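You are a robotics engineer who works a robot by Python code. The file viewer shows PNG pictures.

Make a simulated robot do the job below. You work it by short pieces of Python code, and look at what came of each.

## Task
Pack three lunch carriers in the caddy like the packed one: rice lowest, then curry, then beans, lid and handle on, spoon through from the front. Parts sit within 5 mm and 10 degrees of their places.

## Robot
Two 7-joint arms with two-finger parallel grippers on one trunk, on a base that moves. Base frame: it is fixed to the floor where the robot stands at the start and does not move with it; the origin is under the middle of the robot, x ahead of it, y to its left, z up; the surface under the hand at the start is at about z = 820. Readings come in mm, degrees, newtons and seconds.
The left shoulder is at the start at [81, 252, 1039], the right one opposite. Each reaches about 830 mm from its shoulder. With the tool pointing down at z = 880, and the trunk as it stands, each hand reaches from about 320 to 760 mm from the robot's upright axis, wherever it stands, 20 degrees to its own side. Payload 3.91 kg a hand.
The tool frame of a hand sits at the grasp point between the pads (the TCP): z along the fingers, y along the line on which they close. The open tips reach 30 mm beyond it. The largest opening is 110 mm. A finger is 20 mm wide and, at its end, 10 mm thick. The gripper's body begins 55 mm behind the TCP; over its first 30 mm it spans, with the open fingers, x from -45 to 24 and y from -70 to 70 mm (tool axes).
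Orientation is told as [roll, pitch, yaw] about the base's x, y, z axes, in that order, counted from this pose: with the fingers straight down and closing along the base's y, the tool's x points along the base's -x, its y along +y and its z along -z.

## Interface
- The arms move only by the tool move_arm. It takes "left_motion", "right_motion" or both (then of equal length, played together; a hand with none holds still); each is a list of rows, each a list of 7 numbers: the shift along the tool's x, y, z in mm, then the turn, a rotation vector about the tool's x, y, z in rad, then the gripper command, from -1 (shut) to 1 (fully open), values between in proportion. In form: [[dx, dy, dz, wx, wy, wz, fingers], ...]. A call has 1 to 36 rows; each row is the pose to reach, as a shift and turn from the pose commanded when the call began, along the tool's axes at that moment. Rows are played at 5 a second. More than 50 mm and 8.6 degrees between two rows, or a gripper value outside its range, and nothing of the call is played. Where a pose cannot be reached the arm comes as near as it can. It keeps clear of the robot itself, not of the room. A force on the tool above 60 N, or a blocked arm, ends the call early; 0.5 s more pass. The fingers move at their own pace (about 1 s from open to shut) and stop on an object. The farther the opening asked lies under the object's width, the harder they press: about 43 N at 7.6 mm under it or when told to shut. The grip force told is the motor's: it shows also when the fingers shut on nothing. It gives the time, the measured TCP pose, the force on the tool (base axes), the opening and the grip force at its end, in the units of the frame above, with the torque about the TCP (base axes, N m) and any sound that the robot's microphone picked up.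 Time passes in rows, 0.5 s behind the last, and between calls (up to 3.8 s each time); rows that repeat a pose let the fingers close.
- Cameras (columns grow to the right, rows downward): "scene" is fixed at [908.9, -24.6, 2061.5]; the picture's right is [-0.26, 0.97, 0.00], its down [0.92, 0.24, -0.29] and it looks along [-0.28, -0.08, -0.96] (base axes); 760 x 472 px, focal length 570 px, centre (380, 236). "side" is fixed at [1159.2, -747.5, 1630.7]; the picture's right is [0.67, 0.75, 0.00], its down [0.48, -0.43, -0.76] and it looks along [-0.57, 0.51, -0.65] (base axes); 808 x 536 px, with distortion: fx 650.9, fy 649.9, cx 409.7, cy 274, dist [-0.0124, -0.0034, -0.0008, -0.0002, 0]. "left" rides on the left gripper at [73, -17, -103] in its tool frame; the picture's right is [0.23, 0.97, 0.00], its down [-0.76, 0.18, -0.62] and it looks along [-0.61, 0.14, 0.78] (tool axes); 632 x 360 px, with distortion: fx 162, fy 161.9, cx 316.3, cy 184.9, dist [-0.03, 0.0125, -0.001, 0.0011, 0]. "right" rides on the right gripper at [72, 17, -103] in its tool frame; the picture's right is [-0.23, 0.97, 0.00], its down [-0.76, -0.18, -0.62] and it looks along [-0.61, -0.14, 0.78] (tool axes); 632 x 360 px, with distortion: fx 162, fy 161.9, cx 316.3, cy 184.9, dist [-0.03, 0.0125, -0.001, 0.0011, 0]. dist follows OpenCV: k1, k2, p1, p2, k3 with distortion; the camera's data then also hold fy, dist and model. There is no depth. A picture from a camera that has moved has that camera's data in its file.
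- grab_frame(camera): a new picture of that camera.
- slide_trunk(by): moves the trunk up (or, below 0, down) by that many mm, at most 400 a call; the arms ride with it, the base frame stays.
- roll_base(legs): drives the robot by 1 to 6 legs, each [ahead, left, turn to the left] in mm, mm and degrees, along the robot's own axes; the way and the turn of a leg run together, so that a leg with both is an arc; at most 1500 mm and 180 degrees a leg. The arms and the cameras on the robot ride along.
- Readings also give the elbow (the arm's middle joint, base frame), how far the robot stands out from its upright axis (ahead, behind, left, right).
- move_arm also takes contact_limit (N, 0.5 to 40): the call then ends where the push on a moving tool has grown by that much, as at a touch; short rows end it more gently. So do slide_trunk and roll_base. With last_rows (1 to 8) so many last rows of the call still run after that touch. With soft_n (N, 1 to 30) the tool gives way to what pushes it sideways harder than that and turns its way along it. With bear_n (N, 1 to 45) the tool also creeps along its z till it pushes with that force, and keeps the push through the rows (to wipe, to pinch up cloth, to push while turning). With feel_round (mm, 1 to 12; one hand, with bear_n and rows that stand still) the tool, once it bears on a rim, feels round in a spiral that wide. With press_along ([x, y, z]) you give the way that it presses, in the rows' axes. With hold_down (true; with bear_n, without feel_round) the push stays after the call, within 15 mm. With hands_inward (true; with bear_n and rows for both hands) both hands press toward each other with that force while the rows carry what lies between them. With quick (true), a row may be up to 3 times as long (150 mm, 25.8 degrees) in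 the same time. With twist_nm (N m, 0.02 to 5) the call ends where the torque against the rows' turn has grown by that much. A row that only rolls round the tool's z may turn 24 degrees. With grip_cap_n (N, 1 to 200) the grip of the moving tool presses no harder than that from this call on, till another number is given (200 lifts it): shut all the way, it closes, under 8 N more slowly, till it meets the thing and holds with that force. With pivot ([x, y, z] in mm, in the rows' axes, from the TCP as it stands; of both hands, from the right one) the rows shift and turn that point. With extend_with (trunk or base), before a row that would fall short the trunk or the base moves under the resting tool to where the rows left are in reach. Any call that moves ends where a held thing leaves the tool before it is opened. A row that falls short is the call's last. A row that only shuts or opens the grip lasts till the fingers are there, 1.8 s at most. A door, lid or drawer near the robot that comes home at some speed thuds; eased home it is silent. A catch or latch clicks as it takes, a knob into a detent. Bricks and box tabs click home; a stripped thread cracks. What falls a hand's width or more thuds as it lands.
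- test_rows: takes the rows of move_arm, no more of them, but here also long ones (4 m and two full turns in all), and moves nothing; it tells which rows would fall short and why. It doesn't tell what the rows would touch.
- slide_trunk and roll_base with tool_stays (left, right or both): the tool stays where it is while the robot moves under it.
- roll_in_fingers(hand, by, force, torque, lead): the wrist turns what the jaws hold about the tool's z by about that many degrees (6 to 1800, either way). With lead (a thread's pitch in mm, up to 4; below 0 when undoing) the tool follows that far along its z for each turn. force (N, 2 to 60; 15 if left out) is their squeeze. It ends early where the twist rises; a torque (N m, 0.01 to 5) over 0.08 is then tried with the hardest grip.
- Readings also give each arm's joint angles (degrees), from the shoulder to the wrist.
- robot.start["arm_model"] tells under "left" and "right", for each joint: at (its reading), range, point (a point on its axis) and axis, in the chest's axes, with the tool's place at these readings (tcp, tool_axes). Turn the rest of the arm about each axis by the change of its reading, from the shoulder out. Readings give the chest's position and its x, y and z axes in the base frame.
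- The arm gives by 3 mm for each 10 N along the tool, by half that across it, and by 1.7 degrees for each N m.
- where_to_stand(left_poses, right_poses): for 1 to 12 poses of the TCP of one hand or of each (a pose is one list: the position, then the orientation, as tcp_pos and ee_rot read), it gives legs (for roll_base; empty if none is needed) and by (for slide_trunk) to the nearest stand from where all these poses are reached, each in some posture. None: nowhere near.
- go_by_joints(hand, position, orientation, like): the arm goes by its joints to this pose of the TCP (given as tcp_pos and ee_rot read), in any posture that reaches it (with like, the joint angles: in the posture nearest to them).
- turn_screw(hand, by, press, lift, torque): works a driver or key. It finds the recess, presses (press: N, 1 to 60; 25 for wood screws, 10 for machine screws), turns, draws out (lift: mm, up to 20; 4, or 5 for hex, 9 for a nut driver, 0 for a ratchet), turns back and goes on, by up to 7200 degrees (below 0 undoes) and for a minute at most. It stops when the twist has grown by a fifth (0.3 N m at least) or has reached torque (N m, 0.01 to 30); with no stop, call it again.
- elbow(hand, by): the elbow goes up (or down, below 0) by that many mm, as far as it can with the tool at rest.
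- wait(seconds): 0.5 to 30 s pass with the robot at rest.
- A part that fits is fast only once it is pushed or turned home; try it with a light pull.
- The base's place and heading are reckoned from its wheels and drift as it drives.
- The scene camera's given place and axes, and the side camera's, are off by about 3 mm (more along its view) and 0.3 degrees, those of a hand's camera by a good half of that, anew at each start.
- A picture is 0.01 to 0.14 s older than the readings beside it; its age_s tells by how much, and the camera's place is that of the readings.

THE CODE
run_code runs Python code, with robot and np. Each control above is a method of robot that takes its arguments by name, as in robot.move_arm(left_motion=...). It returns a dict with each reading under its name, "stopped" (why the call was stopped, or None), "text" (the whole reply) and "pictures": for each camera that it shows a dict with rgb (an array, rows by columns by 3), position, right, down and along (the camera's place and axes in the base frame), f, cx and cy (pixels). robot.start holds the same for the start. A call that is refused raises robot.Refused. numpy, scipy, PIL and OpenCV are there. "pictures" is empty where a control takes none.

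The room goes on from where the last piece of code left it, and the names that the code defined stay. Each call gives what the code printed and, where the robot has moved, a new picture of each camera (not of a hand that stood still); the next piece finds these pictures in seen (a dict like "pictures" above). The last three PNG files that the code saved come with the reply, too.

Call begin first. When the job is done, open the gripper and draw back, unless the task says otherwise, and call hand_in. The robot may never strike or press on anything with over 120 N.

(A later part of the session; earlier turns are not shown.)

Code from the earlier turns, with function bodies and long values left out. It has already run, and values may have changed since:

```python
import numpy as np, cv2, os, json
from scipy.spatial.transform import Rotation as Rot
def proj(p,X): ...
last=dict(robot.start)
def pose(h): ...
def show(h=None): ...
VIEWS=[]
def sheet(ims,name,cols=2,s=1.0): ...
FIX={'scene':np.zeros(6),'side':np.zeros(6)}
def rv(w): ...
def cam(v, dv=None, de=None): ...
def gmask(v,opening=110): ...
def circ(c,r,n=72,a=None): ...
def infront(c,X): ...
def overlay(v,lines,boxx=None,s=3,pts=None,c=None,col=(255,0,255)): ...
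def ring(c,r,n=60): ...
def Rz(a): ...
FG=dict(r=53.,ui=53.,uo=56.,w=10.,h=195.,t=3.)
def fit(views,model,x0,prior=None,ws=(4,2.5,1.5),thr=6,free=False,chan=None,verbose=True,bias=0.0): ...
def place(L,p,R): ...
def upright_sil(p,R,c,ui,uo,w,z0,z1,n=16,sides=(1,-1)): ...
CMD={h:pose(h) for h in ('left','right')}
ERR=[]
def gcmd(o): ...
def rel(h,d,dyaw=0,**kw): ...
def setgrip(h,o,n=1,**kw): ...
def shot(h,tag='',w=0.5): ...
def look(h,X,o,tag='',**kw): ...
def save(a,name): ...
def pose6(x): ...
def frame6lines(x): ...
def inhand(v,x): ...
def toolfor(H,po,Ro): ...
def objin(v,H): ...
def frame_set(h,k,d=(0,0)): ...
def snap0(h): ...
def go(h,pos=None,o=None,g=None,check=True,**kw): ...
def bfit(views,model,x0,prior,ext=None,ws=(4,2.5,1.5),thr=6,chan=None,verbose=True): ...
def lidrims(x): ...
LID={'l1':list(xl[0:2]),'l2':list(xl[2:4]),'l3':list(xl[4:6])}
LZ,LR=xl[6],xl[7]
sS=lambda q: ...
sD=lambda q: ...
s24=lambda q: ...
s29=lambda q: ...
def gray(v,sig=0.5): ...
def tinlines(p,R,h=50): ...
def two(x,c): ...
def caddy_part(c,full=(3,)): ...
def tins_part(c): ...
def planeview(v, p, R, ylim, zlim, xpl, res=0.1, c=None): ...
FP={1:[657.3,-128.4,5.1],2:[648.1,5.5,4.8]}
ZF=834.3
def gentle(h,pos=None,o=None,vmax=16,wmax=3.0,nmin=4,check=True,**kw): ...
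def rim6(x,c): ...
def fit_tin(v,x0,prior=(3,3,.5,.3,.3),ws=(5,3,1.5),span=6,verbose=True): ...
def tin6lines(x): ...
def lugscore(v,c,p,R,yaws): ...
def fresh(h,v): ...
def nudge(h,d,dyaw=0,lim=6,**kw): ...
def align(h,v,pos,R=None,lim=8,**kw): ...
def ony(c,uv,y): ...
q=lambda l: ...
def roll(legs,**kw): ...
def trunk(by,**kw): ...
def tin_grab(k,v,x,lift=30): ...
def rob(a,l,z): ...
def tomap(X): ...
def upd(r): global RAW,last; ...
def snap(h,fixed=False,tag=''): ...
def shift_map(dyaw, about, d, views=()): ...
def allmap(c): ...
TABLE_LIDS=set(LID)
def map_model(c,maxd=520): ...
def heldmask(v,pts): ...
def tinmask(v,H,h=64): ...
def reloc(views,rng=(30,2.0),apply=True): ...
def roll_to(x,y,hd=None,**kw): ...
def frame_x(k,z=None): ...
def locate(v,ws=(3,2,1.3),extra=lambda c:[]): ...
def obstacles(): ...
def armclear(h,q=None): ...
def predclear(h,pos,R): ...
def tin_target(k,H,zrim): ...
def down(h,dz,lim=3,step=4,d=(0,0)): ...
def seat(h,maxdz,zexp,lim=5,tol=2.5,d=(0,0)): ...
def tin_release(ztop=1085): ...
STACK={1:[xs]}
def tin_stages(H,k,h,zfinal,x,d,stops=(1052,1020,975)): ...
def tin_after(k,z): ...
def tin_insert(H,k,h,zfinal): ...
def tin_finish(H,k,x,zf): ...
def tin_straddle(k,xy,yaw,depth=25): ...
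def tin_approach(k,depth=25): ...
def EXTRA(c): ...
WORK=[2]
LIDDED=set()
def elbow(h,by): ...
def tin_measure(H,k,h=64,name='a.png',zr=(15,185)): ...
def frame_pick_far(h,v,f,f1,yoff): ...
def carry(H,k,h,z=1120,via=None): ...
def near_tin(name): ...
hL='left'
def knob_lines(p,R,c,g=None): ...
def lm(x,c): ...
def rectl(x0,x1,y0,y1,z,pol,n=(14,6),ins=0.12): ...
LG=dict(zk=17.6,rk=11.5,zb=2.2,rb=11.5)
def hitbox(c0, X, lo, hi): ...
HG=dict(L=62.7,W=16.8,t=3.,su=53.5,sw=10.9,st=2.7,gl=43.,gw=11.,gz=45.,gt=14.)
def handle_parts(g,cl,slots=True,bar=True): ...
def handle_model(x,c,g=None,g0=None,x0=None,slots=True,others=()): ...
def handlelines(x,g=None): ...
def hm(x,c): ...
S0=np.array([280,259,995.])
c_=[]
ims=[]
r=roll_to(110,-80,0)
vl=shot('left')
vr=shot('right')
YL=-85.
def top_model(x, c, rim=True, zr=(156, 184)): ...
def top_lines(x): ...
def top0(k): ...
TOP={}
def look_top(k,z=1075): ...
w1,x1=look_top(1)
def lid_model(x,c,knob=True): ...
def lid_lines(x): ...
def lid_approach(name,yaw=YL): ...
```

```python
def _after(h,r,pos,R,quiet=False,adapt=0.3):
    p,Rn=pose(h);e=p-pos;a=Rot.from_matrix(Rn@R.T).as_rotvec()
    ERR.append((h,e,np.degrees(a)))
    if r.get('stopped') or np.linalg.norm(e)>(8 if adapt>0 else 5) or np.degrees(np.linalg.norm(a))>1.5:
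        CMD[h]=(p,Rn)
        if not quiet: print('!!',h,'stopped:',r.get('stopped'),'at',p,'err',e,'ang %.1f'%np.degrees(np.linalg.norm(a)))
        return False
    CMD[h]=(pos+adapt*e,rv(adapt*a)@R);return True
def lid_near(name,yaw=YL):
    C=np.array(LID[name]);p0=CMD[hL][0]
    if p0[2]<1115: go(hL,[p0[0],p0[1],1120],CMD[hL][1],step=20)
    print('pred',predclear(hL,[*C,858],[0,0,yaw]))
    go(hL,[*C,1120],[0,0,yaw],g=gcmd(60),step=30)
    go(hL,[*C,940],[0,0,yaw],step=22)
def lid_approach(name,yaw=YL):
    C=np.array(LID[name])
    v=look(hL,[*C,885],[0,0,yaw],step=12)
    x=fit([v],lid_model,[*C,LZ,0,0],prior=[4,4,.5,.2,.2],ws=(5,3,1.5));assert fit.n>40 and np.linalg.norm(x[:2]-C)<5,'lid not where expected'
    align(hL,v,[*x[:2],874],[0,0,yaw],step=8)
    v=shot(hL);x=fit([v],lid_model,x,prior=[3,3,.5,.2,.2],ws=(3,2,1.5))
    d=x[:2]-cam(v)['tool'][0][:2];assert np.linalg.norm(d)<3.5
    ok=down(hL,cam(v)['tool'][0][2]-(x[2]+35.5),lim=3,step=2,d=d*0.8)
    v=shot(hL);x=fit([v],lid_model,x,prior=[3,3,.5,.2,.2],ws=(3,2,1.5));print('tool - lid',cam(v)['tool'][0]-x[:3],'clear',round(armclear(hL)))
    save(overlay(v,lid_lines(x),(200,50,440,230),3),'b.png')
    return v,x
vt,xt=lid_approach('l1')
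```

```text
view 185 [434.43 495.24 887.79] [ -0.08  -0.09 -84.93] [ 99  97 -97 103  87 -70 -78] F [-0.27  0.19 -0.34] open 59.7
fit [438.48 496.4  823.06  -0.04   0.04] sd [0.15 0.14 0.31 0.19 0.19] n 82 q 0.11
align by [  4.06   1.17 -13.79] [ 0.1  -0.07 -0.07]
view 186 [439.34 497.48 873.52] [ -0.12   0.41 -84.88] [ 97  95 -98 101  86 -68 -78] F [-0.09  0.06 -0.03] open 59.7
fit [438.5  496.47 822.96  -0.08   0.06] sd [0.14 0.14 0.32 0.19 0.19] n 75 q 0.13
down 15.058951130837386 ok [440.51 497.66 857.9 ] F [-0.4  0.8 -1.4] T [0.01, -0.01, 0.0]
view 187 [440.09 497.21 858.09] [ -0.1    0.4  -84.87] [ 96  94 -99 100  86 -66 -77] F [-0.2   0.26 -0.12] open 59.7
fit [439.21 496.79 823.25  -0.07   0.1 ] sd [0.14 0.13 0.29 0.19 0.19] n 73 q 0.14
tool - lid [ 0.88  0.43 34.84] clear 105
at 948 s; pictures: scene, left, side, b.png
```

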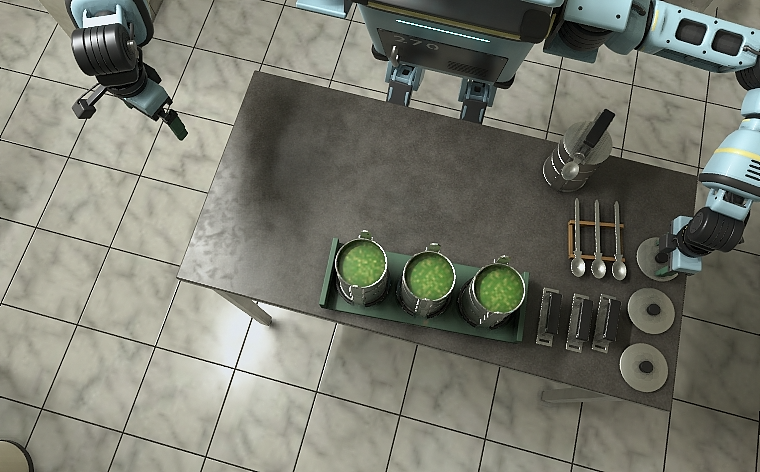

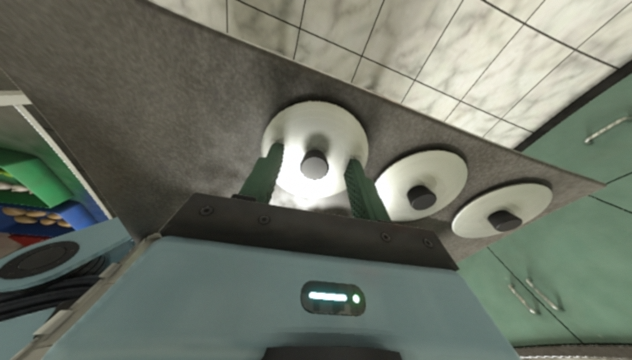

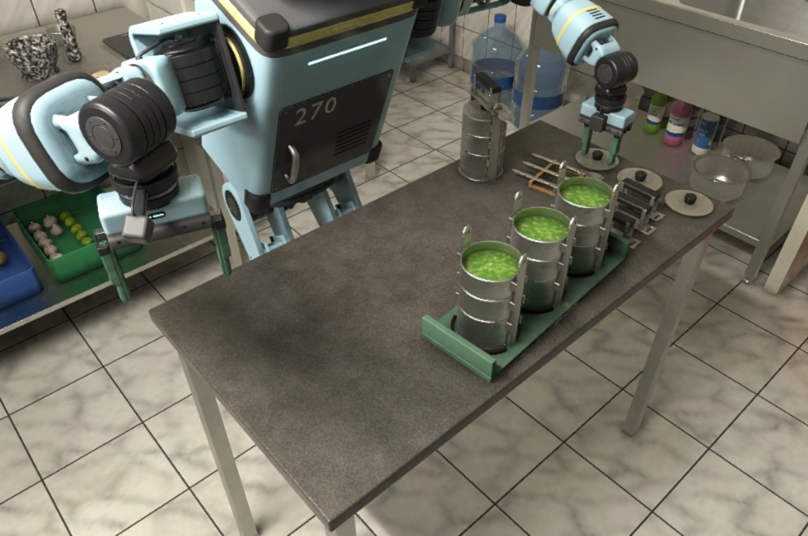

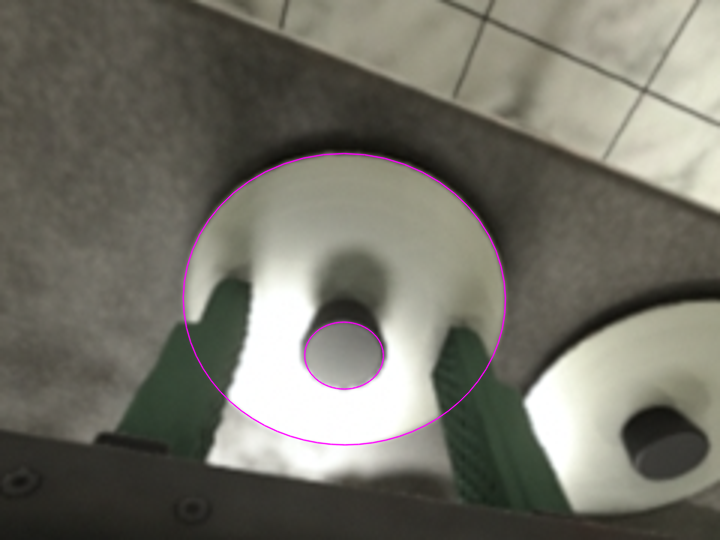

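```python
def lid_grab(name,v,x):
    fresh(hL,v);dz=cam(v)['tool'][0][2]-x[2]
    setgrip(hL,30);setgrip(hL,0,2,grip_cap_n=20);setgrip(hL,0,2,grip_cap_n=200);show(hL)
    assert 18<last['left_opening']<25,'no knob in hand'
    TABLE_LIDS.discard(name)
    gentle(hL,CMD[hL][0]+[0,0,25],vmax=6)
    v=shot(hL);p=cam(v)['tool'][0]
    x=fit([v],lambda x,c:lid_model(x,c,False),[p[0],p[1],p[2]-dz,0,0],prior=[2,2,1,1,1],ws=(4,2.5,1.5))
    save(overlay(v,lid_lines(x),(200,50,440,230),3),'c.png')
    H=inhand(v,[*x,0]);print('H',H[0],x[3:5]);return H
HL=lid_grab('l1',vt,xt)
```

```text
left pos [440.41 497.66 858.  ] rot [ -0.2    0.4  -84.81] F [0.2 0.2 0.6] T [0.02, -0.02, 0.01] open 24.0 gf 41.0 q [96, 94, -99, 100, 86, -66, -77]
view 188 [439.5  496.51 883.19] [ -0.12   0.39 -84.81] [ 97  96 -96 102  86 -70 -77] F [-0.17 -0.2  -0.96] open 24.0
fit [439.73 496.04 847.62  -0.38  -0.61] sd [0.15 0.14 0.4  0.54 0.6 ] n 51 q 0.08
H [-0.72  0.26 35.57] [-0.38 -0.61]
at 952 s; pictures: scene, left, side, c.png
```

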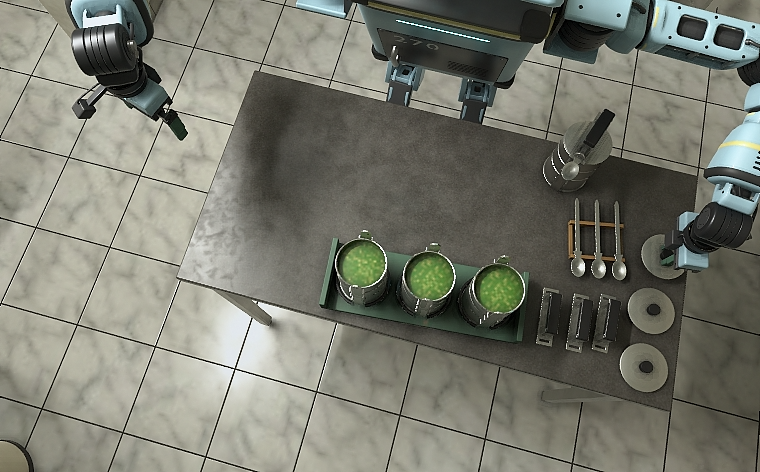

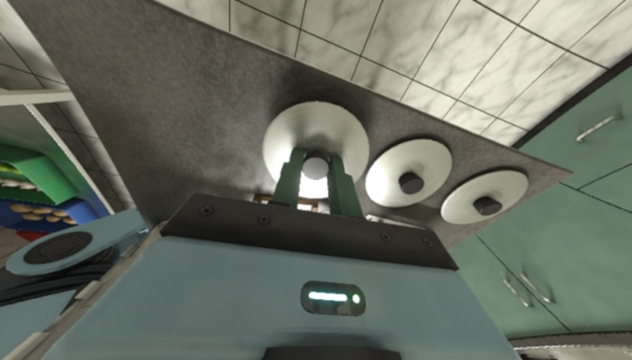

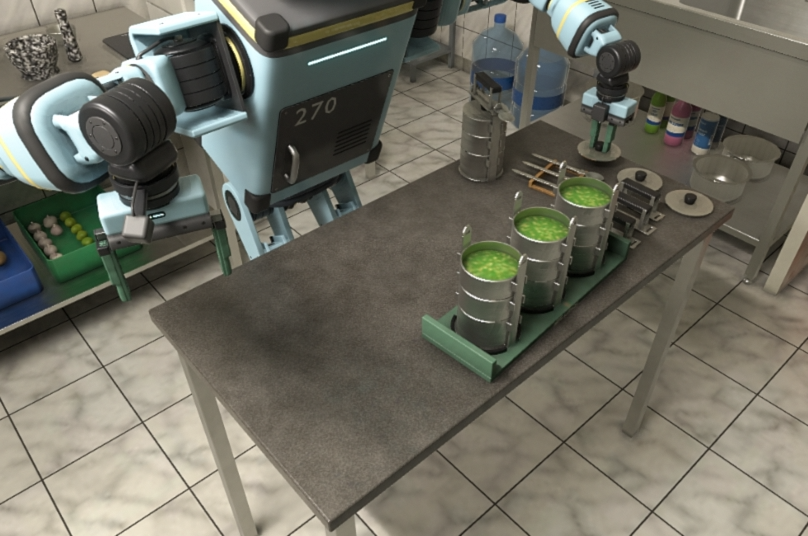

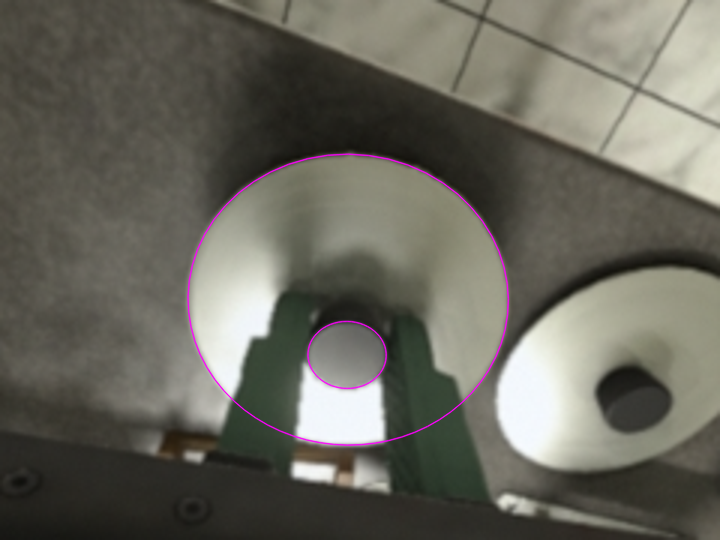

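```python
def lid_carry(H,k,z=1115):
    p0=CMD[hL][0];gentle(hL,[p0[0],p0[1],z],CMD[hL][1],vmax=22)
    p,R=toolfor(H,[*TOP[k][3:5],1060],np.eye(3))
    gentle(hL,[p[0],p[1],z],R,vmax=24)
def lid_target(k): return np.array(TOP[k][3:5])*0.7+np.array(TOP[k][:2])*0.3
def lid_measure(H,k,name='a.png'):
    v=shot(hL);p,R=pose6(objin(v,H));heldmask(v,p+np.r_[circ([0,0,0],LR-1,36),circ([0,0,-5],46,24)]@R.T)
    WORK[:]=[k]
    locate(v,extra=lambda c:top_model(TOP[k],c))
    x=objin(v,H);d=lid_target(k)-x[:2]
    v['mask']=gmask(v);xl=fit([v],lambda x,c:lid_model(x,c,False),[*x[:3],x[3],x[4]],prior=[1,1,.5,.3,.3],ws=(2.5,1.5),verbose=False)
    print('target - lid',d,'lid z %.1f'%x[2],'tilt',x[3:5],'seen lid - held',xl[:3]-x[:3],'clear',round(armclear(hL)))
    save(overlay(v,lid_lines(x)[:1]+top_lines(TOP[k]),(235,70,405,215),4.5),name)
    return v,x,d
# use half of the (uncertain) measured tilt
_v=VIEWS[-1];_x=objin(_v,HL);_x[3:5]*=0.5;HL=inhand(_v,_x)
lid_carry(HL,1)
p,R=toolfor(HL,[*lid_target(1),1052],np.eye(3));gentle(hL,p,R,vmax=8)
vh,xh,dh=lid_measure(HL,1,'a.png')
nudge(hL,[*(dh*0.8),1038-xh[2]],step=3)
vh,xh,dh=lid_measure(HL,1,'b.png')
```

```text
view 189 [ 658.8  -129.89 1087.71] [ -0.32   0.87 -84.8 ] [121  -4 -86  55  95 -99 -25] F [ 0.21 -0.16 -0.95] open 24.0
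located dv [-0.66  0.48  0.32  0.03  0.03 -0.06] n 62 q 0.24
target - lid [-0.9   0.68] lid z 1052.5 tilt [ 0.3  -0.03] seen lid - held [ 0.03 -0.25  0.18] clear 129
view 190 [ 657.3  -128.37 1071.57] [ -0.36   0.86 -84.83] [120  -3 -87  57  94 -98 -24] F [-0.09 -0.25 -0.62] open 24.0
located dv [-0.14 -0.09  0.5   0.01  0.04 -0.01] n 52 q 0.18
target - lid [ 0.11 -0.25] lid z 1036.5 tilt [0.27 0.02] seen lid - held [-0.13 -0.19  0.23] clear 127
at 970 s; pictures: scene, left, side, a.png, b.png
```

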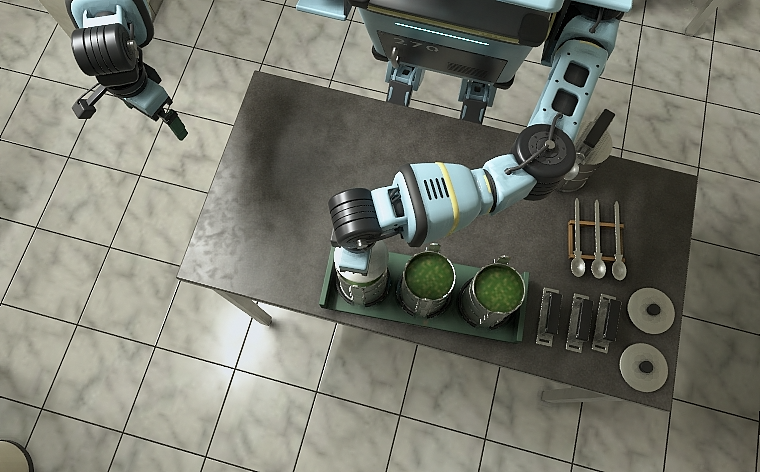

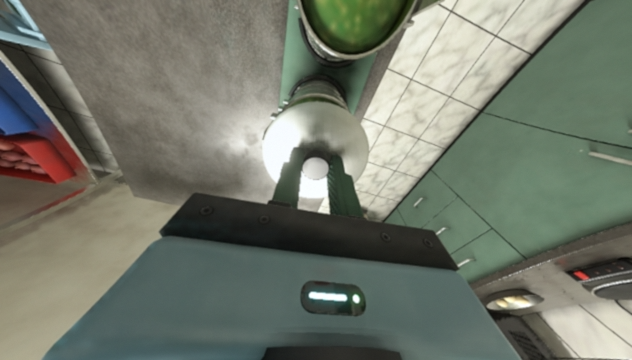

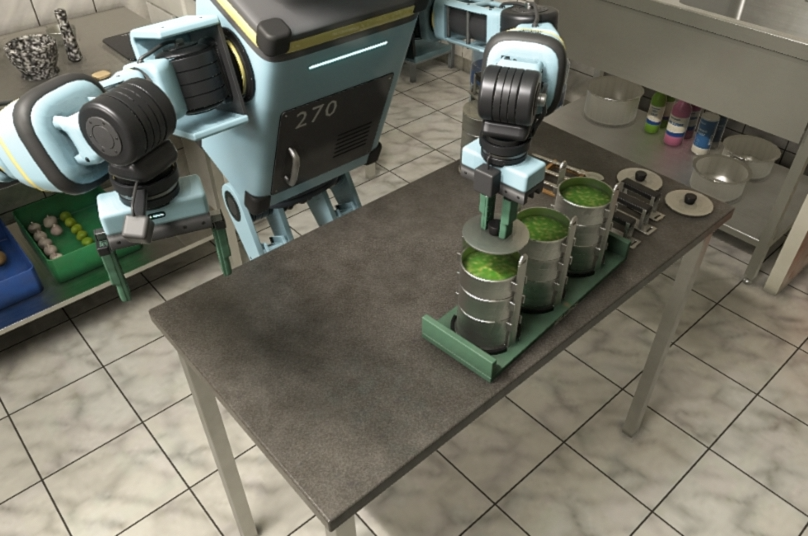

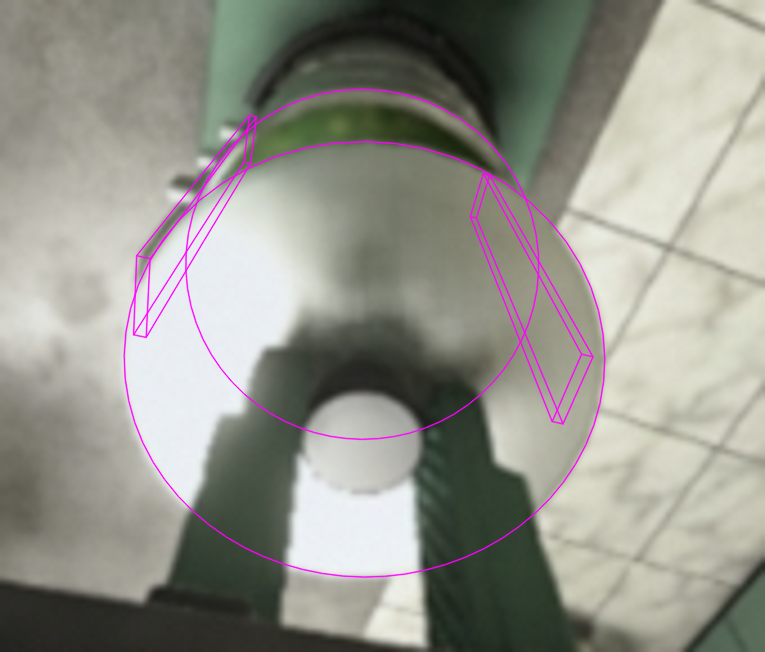

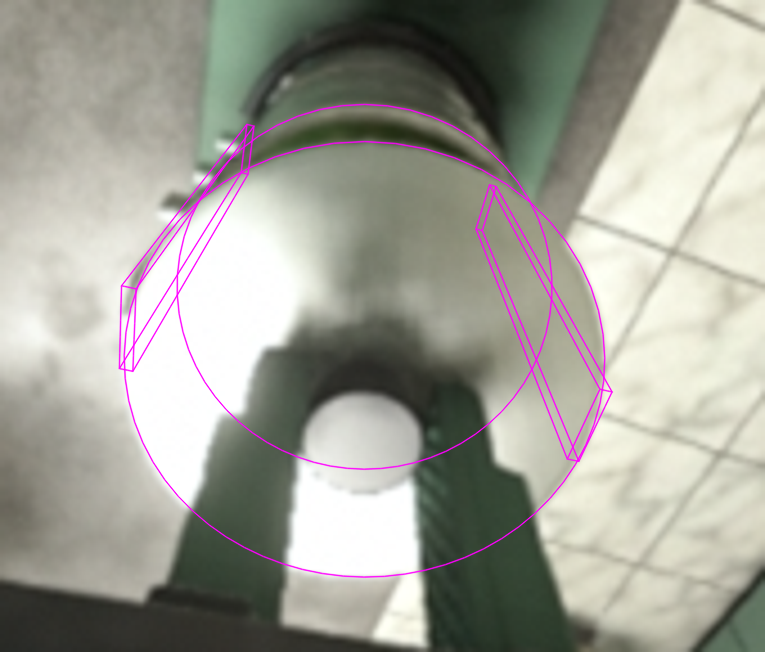

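```python
ok=down(hL,xh[2]-1015,lim=2.5,step=2.5,d=dh*0.5)
vh,xh,dh=lid_measure(HL,1,'a.png');assert ok and np.linalg.norm(dh)<2.5
ok=down(hL,xh[2]-997,lim=2.5,step=2.5,d=dh*0.7)
vh,xh,dh=lid_measure(HL,1,'b.png')
```

```text
down 21.501381154457704 ok [ 657.48 -127.18 1052.  ] F [-1.  -0.1 -1.5] T [0.02, 0.02, -0.01]
view 191 [ 657.14 -128.42 1051.83] [ -0.27   0.89 -84.86] [118  -3 -87  58  93 -96 -24] F [-0.13 -0.28 -0.7 ] open 24.0
located dv [-0.41 -0.12  0.97 -0.    0.12 -0.04] n 63 q 0.31
target - lid [ 0.55 -0.19] lid z 1017.2 tilt [0.29 0.01] seen lid - held [-0.18 -0.31  0.06] clear 121
down 20.230376013114665 ok [ 658.81 -128.46 1030.5 ] F [-0.1  0.6 -1. ] T [-0.01, -0.03, -0.01]
view 192 [ 659.23 -128.   1030.8 ] [ -0.21   0.91 -84.85] [116  -2 -88  58  92 -94 -24] F [-0.14  0.23 -0.44] open 24.0
located dv [-0.35  0.49  0.41  0.01  0.09  0.04] n 70 q 0.15
target - lid [-1.67 -1.26] lid z 995.6 tilt [ 0.34 -0.08] seen lid - held [-0.   -0.26  0.03] clear 105
at 975 s; pictures: scene, left, side, a.png, b.png
```

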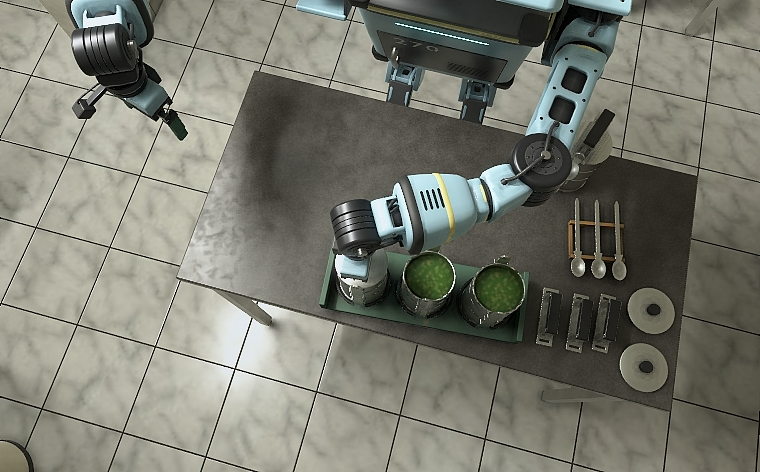

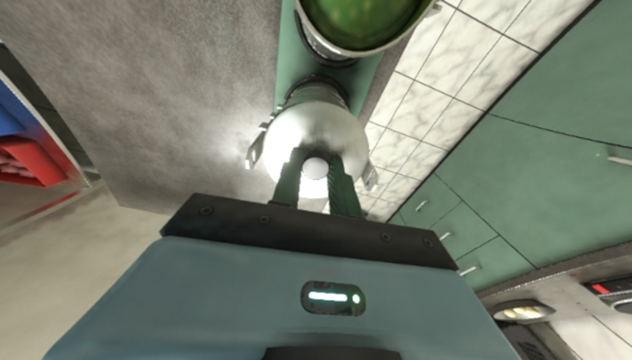

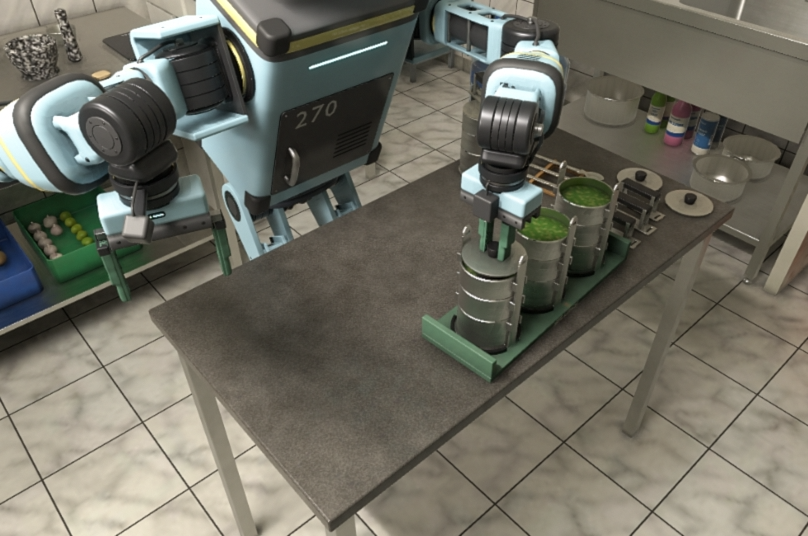

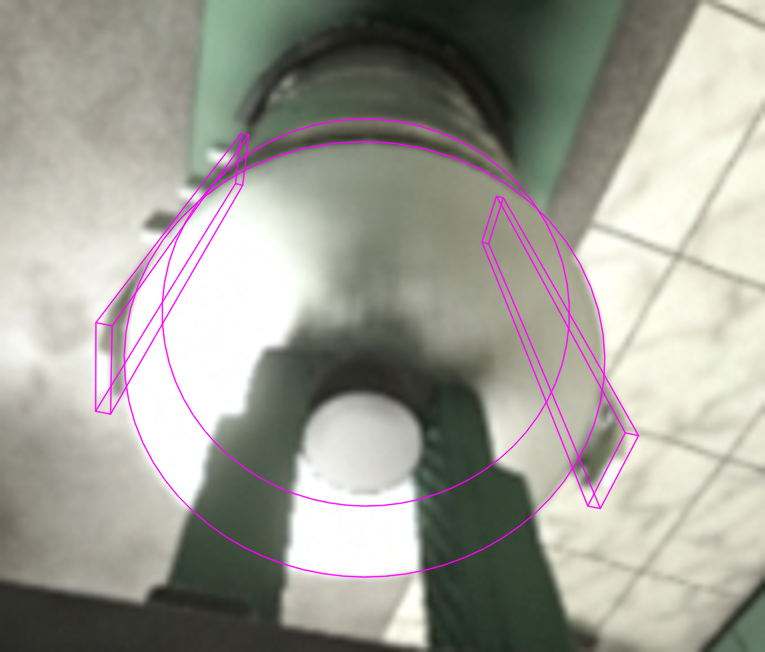

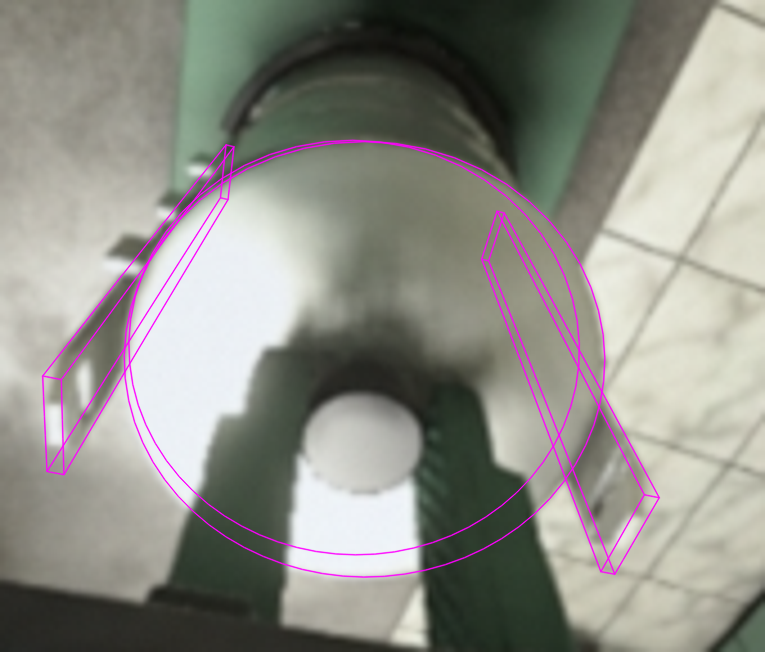

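```python
nudge(hL,[*(dh*0.9),0],step=1)
vh,xh,dh=lid_measure(HL,1,'a.png')
good=seat(hL,xh[2]-988+7,988+HL[0][2],lim=5,tol=2.5,d=dh*0.6)
vh,xh,dh=lid_measure(HL,1,'b.png');print(good)
```

```text
view 193 [ 657.46 -129.91 1031.7 ] [ -0.28   0.9  -84.83] [116  -3 -88  58  92 -95 -24] F [-0.14  0.1  -0.61] open 24.0
located dv [-0.27  0.86  0.41  0.03  0.06 -0.  ] n 67 q 0.17
target - lid [0.05 0.29] lid z 996.5 tilt [ 0.32 -0.03] seen lid - held [-0.12 -0.43 -0.02] clear 105
down 15.533787437348565 TOUCH [ 655.61 -128.72 1022.2 ] F [0.1 0.  0.3] T [0.02, 0.02, -0.01]
rest at z 1022.2 (expected 1023.6) mean F [-0.1, -0.08, 0.29] T [0.02, 0.02, -0.01]
view 194 [ 656.33 -129.65 1022.14] [ -0.04   0.8  -84.81] [115  -2 -88  60  91 -94 -23] F [-0.1   0.43  0.09] open 24.0
located dv [-0.57  0.81  0.3   0.01  0.07  0.01] n 71 q 0.14
target - lid [1.33 0.14] lid z 986.9 tilt [ 0.24 -0.28] seen lid - held [-0.04 -0.36  0.12] clear 98
True
at 980 s; pictures: scene, left, side, a.png, b.png
```

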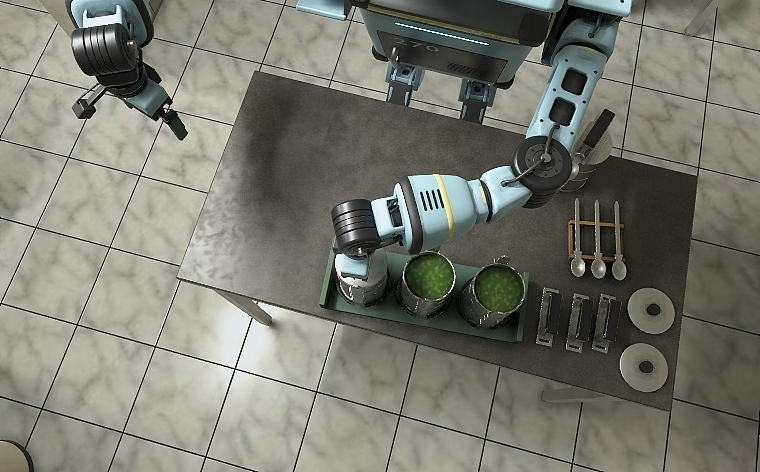

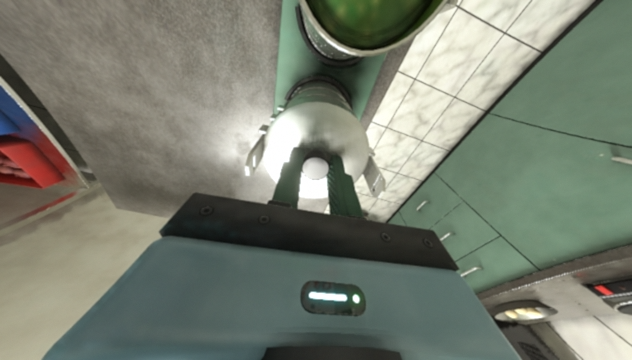

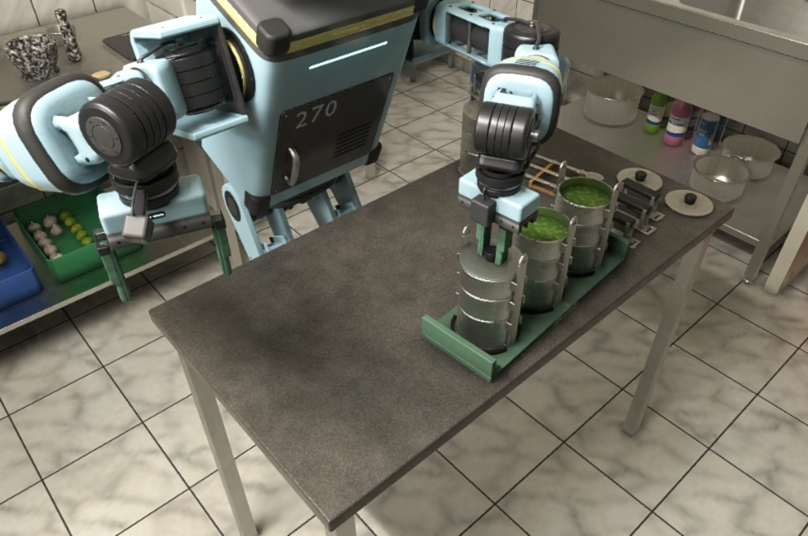

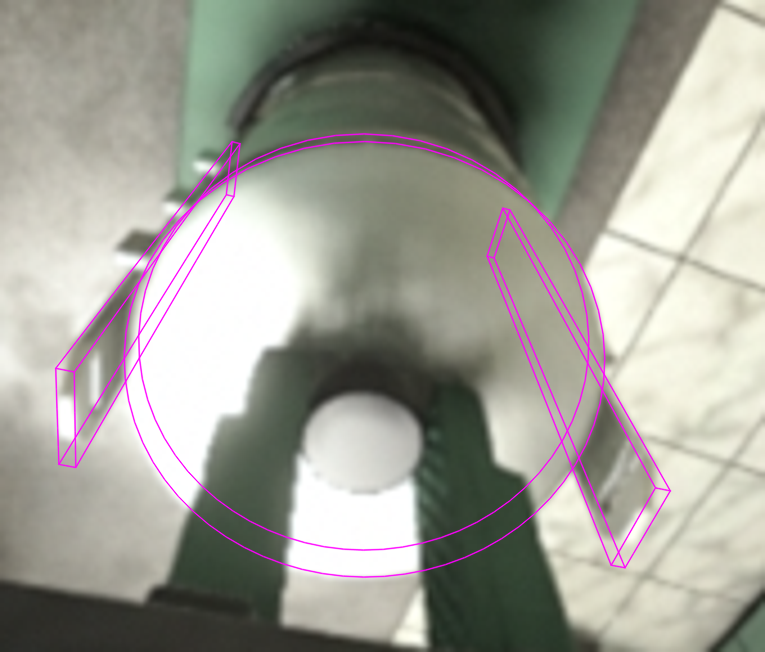

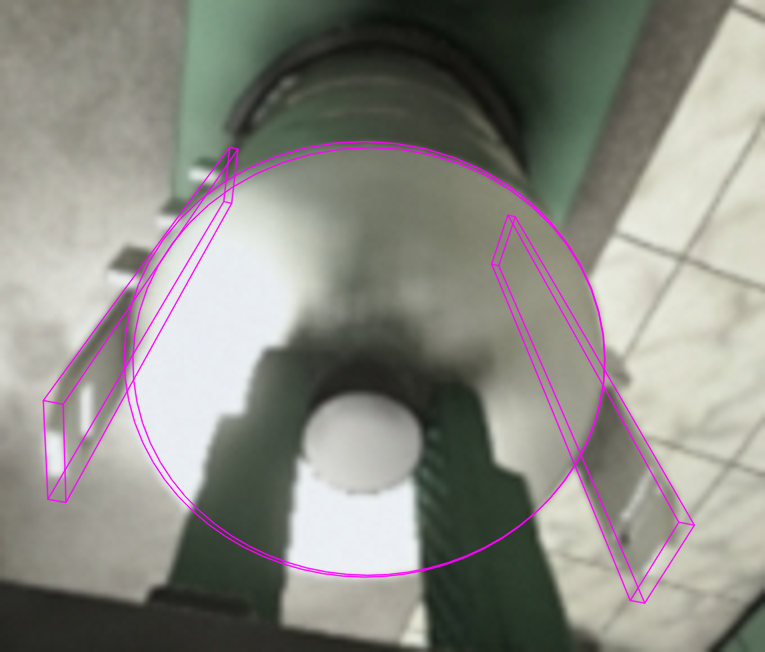

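```python
LIDP={}
def lid_finish(k):
    z0=last['left_tcp_pos'][2]
    down(hL,6,lim=12,step=1.0);upd(robot.wait(seconds=0.5));print('after press z %.1f -> %.1f'%(z0,last['left_tcp_pos'][2]),last['left_mean force'])
    setgrip(hL,34);setgrip(hL,60)
    rel(hL,[0,0,12],step=4);rel(hL,[0,0,38],step=12)
    setgrip(hL,110,2)
    v=shot(hL);LIDDED.add(k);WORK[:]=[k];locate(v,extra=lambda c:top_model(TOP[k],c,rim=False))
    x=fit([v],lid_model,[*TOP[k][3:5],987,0,0],prior=[2,2,2,1,1],ws=(3,2,1.3));LIDP[k]=x
    print('lid - tin',x[:3]-TOP[k][3:6])
    save(overlay(v,lid_lines(x)+top_lines(TOP[k])[:-1],(235,70,405,215),4.5),'a.png');return v,x
vq,xq=lid_finish(1)
```

```text
down 6 TOUCH [ 655.71 -128.52 1022.2 ] F [-0.3 -0.1 -0.3] T [-0.03, 0.0, -0.01]
after press z 1022.2 -> 1022.2 [-0.05, 0.47, -0.14]
view 195 [ 657.04 -130.   1072.27] [ -0.01   0.7  -84.38] [119  -3 -84  57  92 -98 -24] F [ 0.08  0.11 -0.11] open 109.6
located dv [-0.08  0.53  0.6   0.04  0.1  -0.  ] n 82 q 0.18
fit [ 656.25 -129.19  986.85   -0.08    0.94] sd [0.21 0.2  0.62 0.66 0.7 ] n 73 q 0.20
lid - tin [-0.81  0.03  0.71]
at 988 s; pictures: scene, left, side, a.png
```

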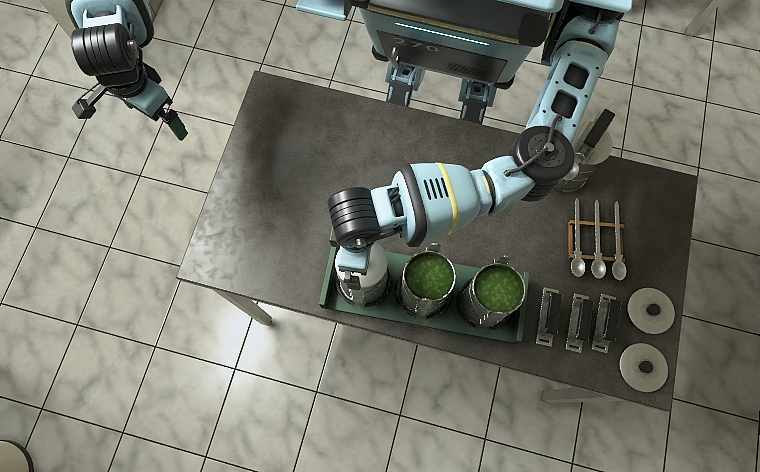

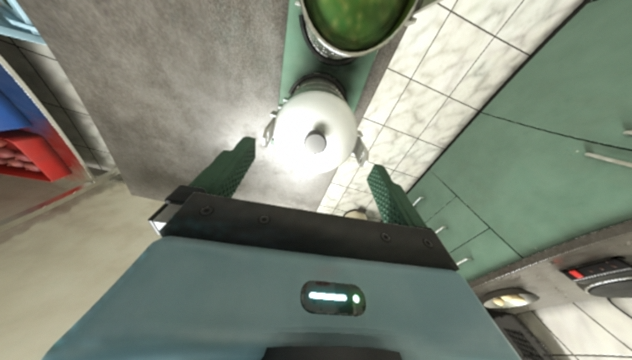

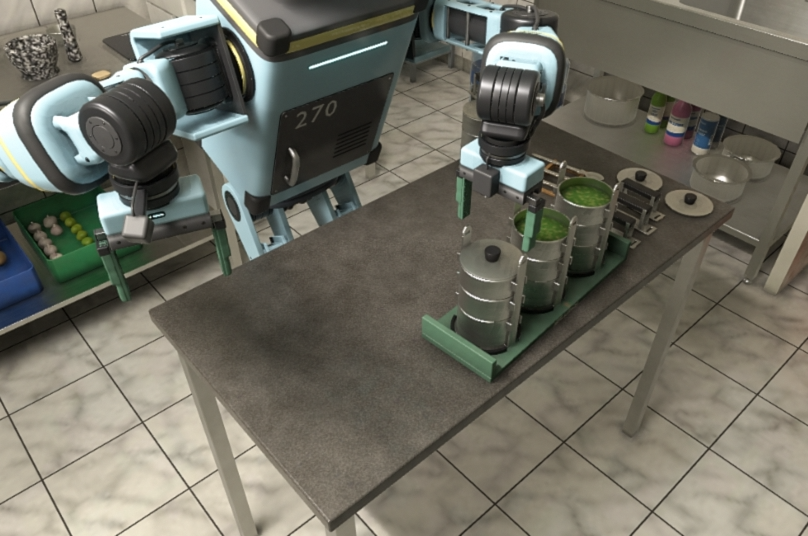

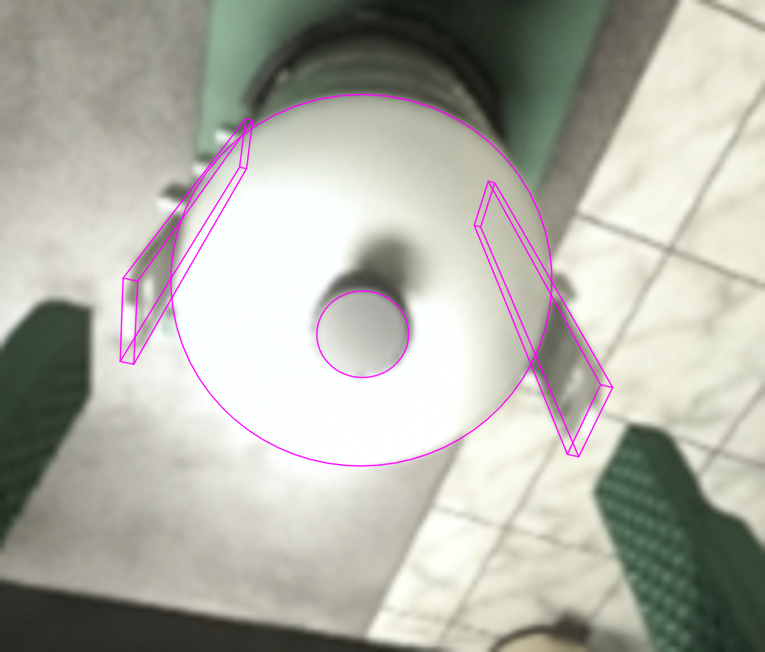

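```python
go(hL,CMD[hL][0]+[0,0,15],CMD[hL][1],step=10)
go(hL,[FP[2][0],FP[2][1],1088],[0,0,YL],step=22)
w2,x2=look_top(2)
go(hL,[FP[3][0],FP[3][1],1080],[0,0,YL],step=22)
w3,x3=look_top(3)
sheet([overlay(w2,top_lines(x2),(235,70,405,215),3.5),overlay(w3,top_lines(x3),(235,70,405,215),3.5)],'a.png',2)
lid_near('l2')
vt,xt=lid_approach('l2')
```

```text
view 196 [ 647.91    4.43 1074.04] [ -0.29   0.05 -84.8 ] [117  20 -83  81  93 -99 -24] F [ 0.42 -0.2   0.25] open 109.6
located dv [ 0.21  0.71  0.35  0.04  0.03 -0.03] n 40 q 0.24
fit [648.37   5.7    4.8  647.9    4.23 985.87] sd [0.53 0.37 0.87 0.19 0.17 0.37] n 118 q 0.09
was [648.1    5.5    4.8  647.92   4.18 986.  ]
view 197 [ 637.4   138.82 1075.02] [ -0.27   0.08 -84.83] [ 117   40  -82   91   94 -101  -33] F [ 0.24  0.15 -0.2 ] open 109.6
located dv [ 0.2  -0.87  0.82 -0.07 -0.02  0.03] n 40 q 0.26
fit [638.04 138.19   4.98 637.55 137.57 986.4 ] sd [0.52 0.36 0.86 0.17 0.16 0.37] n 119 q 0.08
was [637.2  139.1    4.9  637.1  138.48 986.  ]
pred (72, np.float64(0.0), [99, 75, -96, 79, 90, -71, -81])
view 198 [558.88 493.86 884.64] [  0.26  -0.07 -85.24] [ 99  76 -92  80  90 -75 -81] F [0.44 0.12 0.45] open 59.8
fit [559.17 493.34 823.06  -0.03   0.04] sd [0.16 0.14 0.32 0.18 0.19] n 82 q 0.13
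align by [  0.29  -0.52 -10.64] [0.04 0.27 0.24]
view 199 [559.75 493.57 874.36] [ -0.31  -0.2  -84.72] [ 98  75 -92  78  90 -74 -81] F [-0.19  0.28 -0.15] open 59.8
fit [559.67 492.82 823.58  -0.07   0.05] sd [0.15 0.14 0.3  0.18 0.19] n 80 q 0.15
down 15.288906852642413 ok [559.91 494.03 858.5 ] F [0.2 0.5 0.2] T [-0.01, 0.02, 0.0]
view 200 [559.68 493.22 858.05] [ -0.36  -0.14 -84.7 ] [ 96  74 -92  77  90 -72 -82] F [ 0.01 -0.16 -0.16] open 59.8
fit [559.06 492.87 823.25  -0.06   0.1 ] sd [0.15 0.13 0.28 0.18 0.19] n 73 q 0.11
tool - lid [ 0.62  0.35 34.8 ] clear 73
at 1009 s; pictures: scene, left, side, a.png, b.png
```

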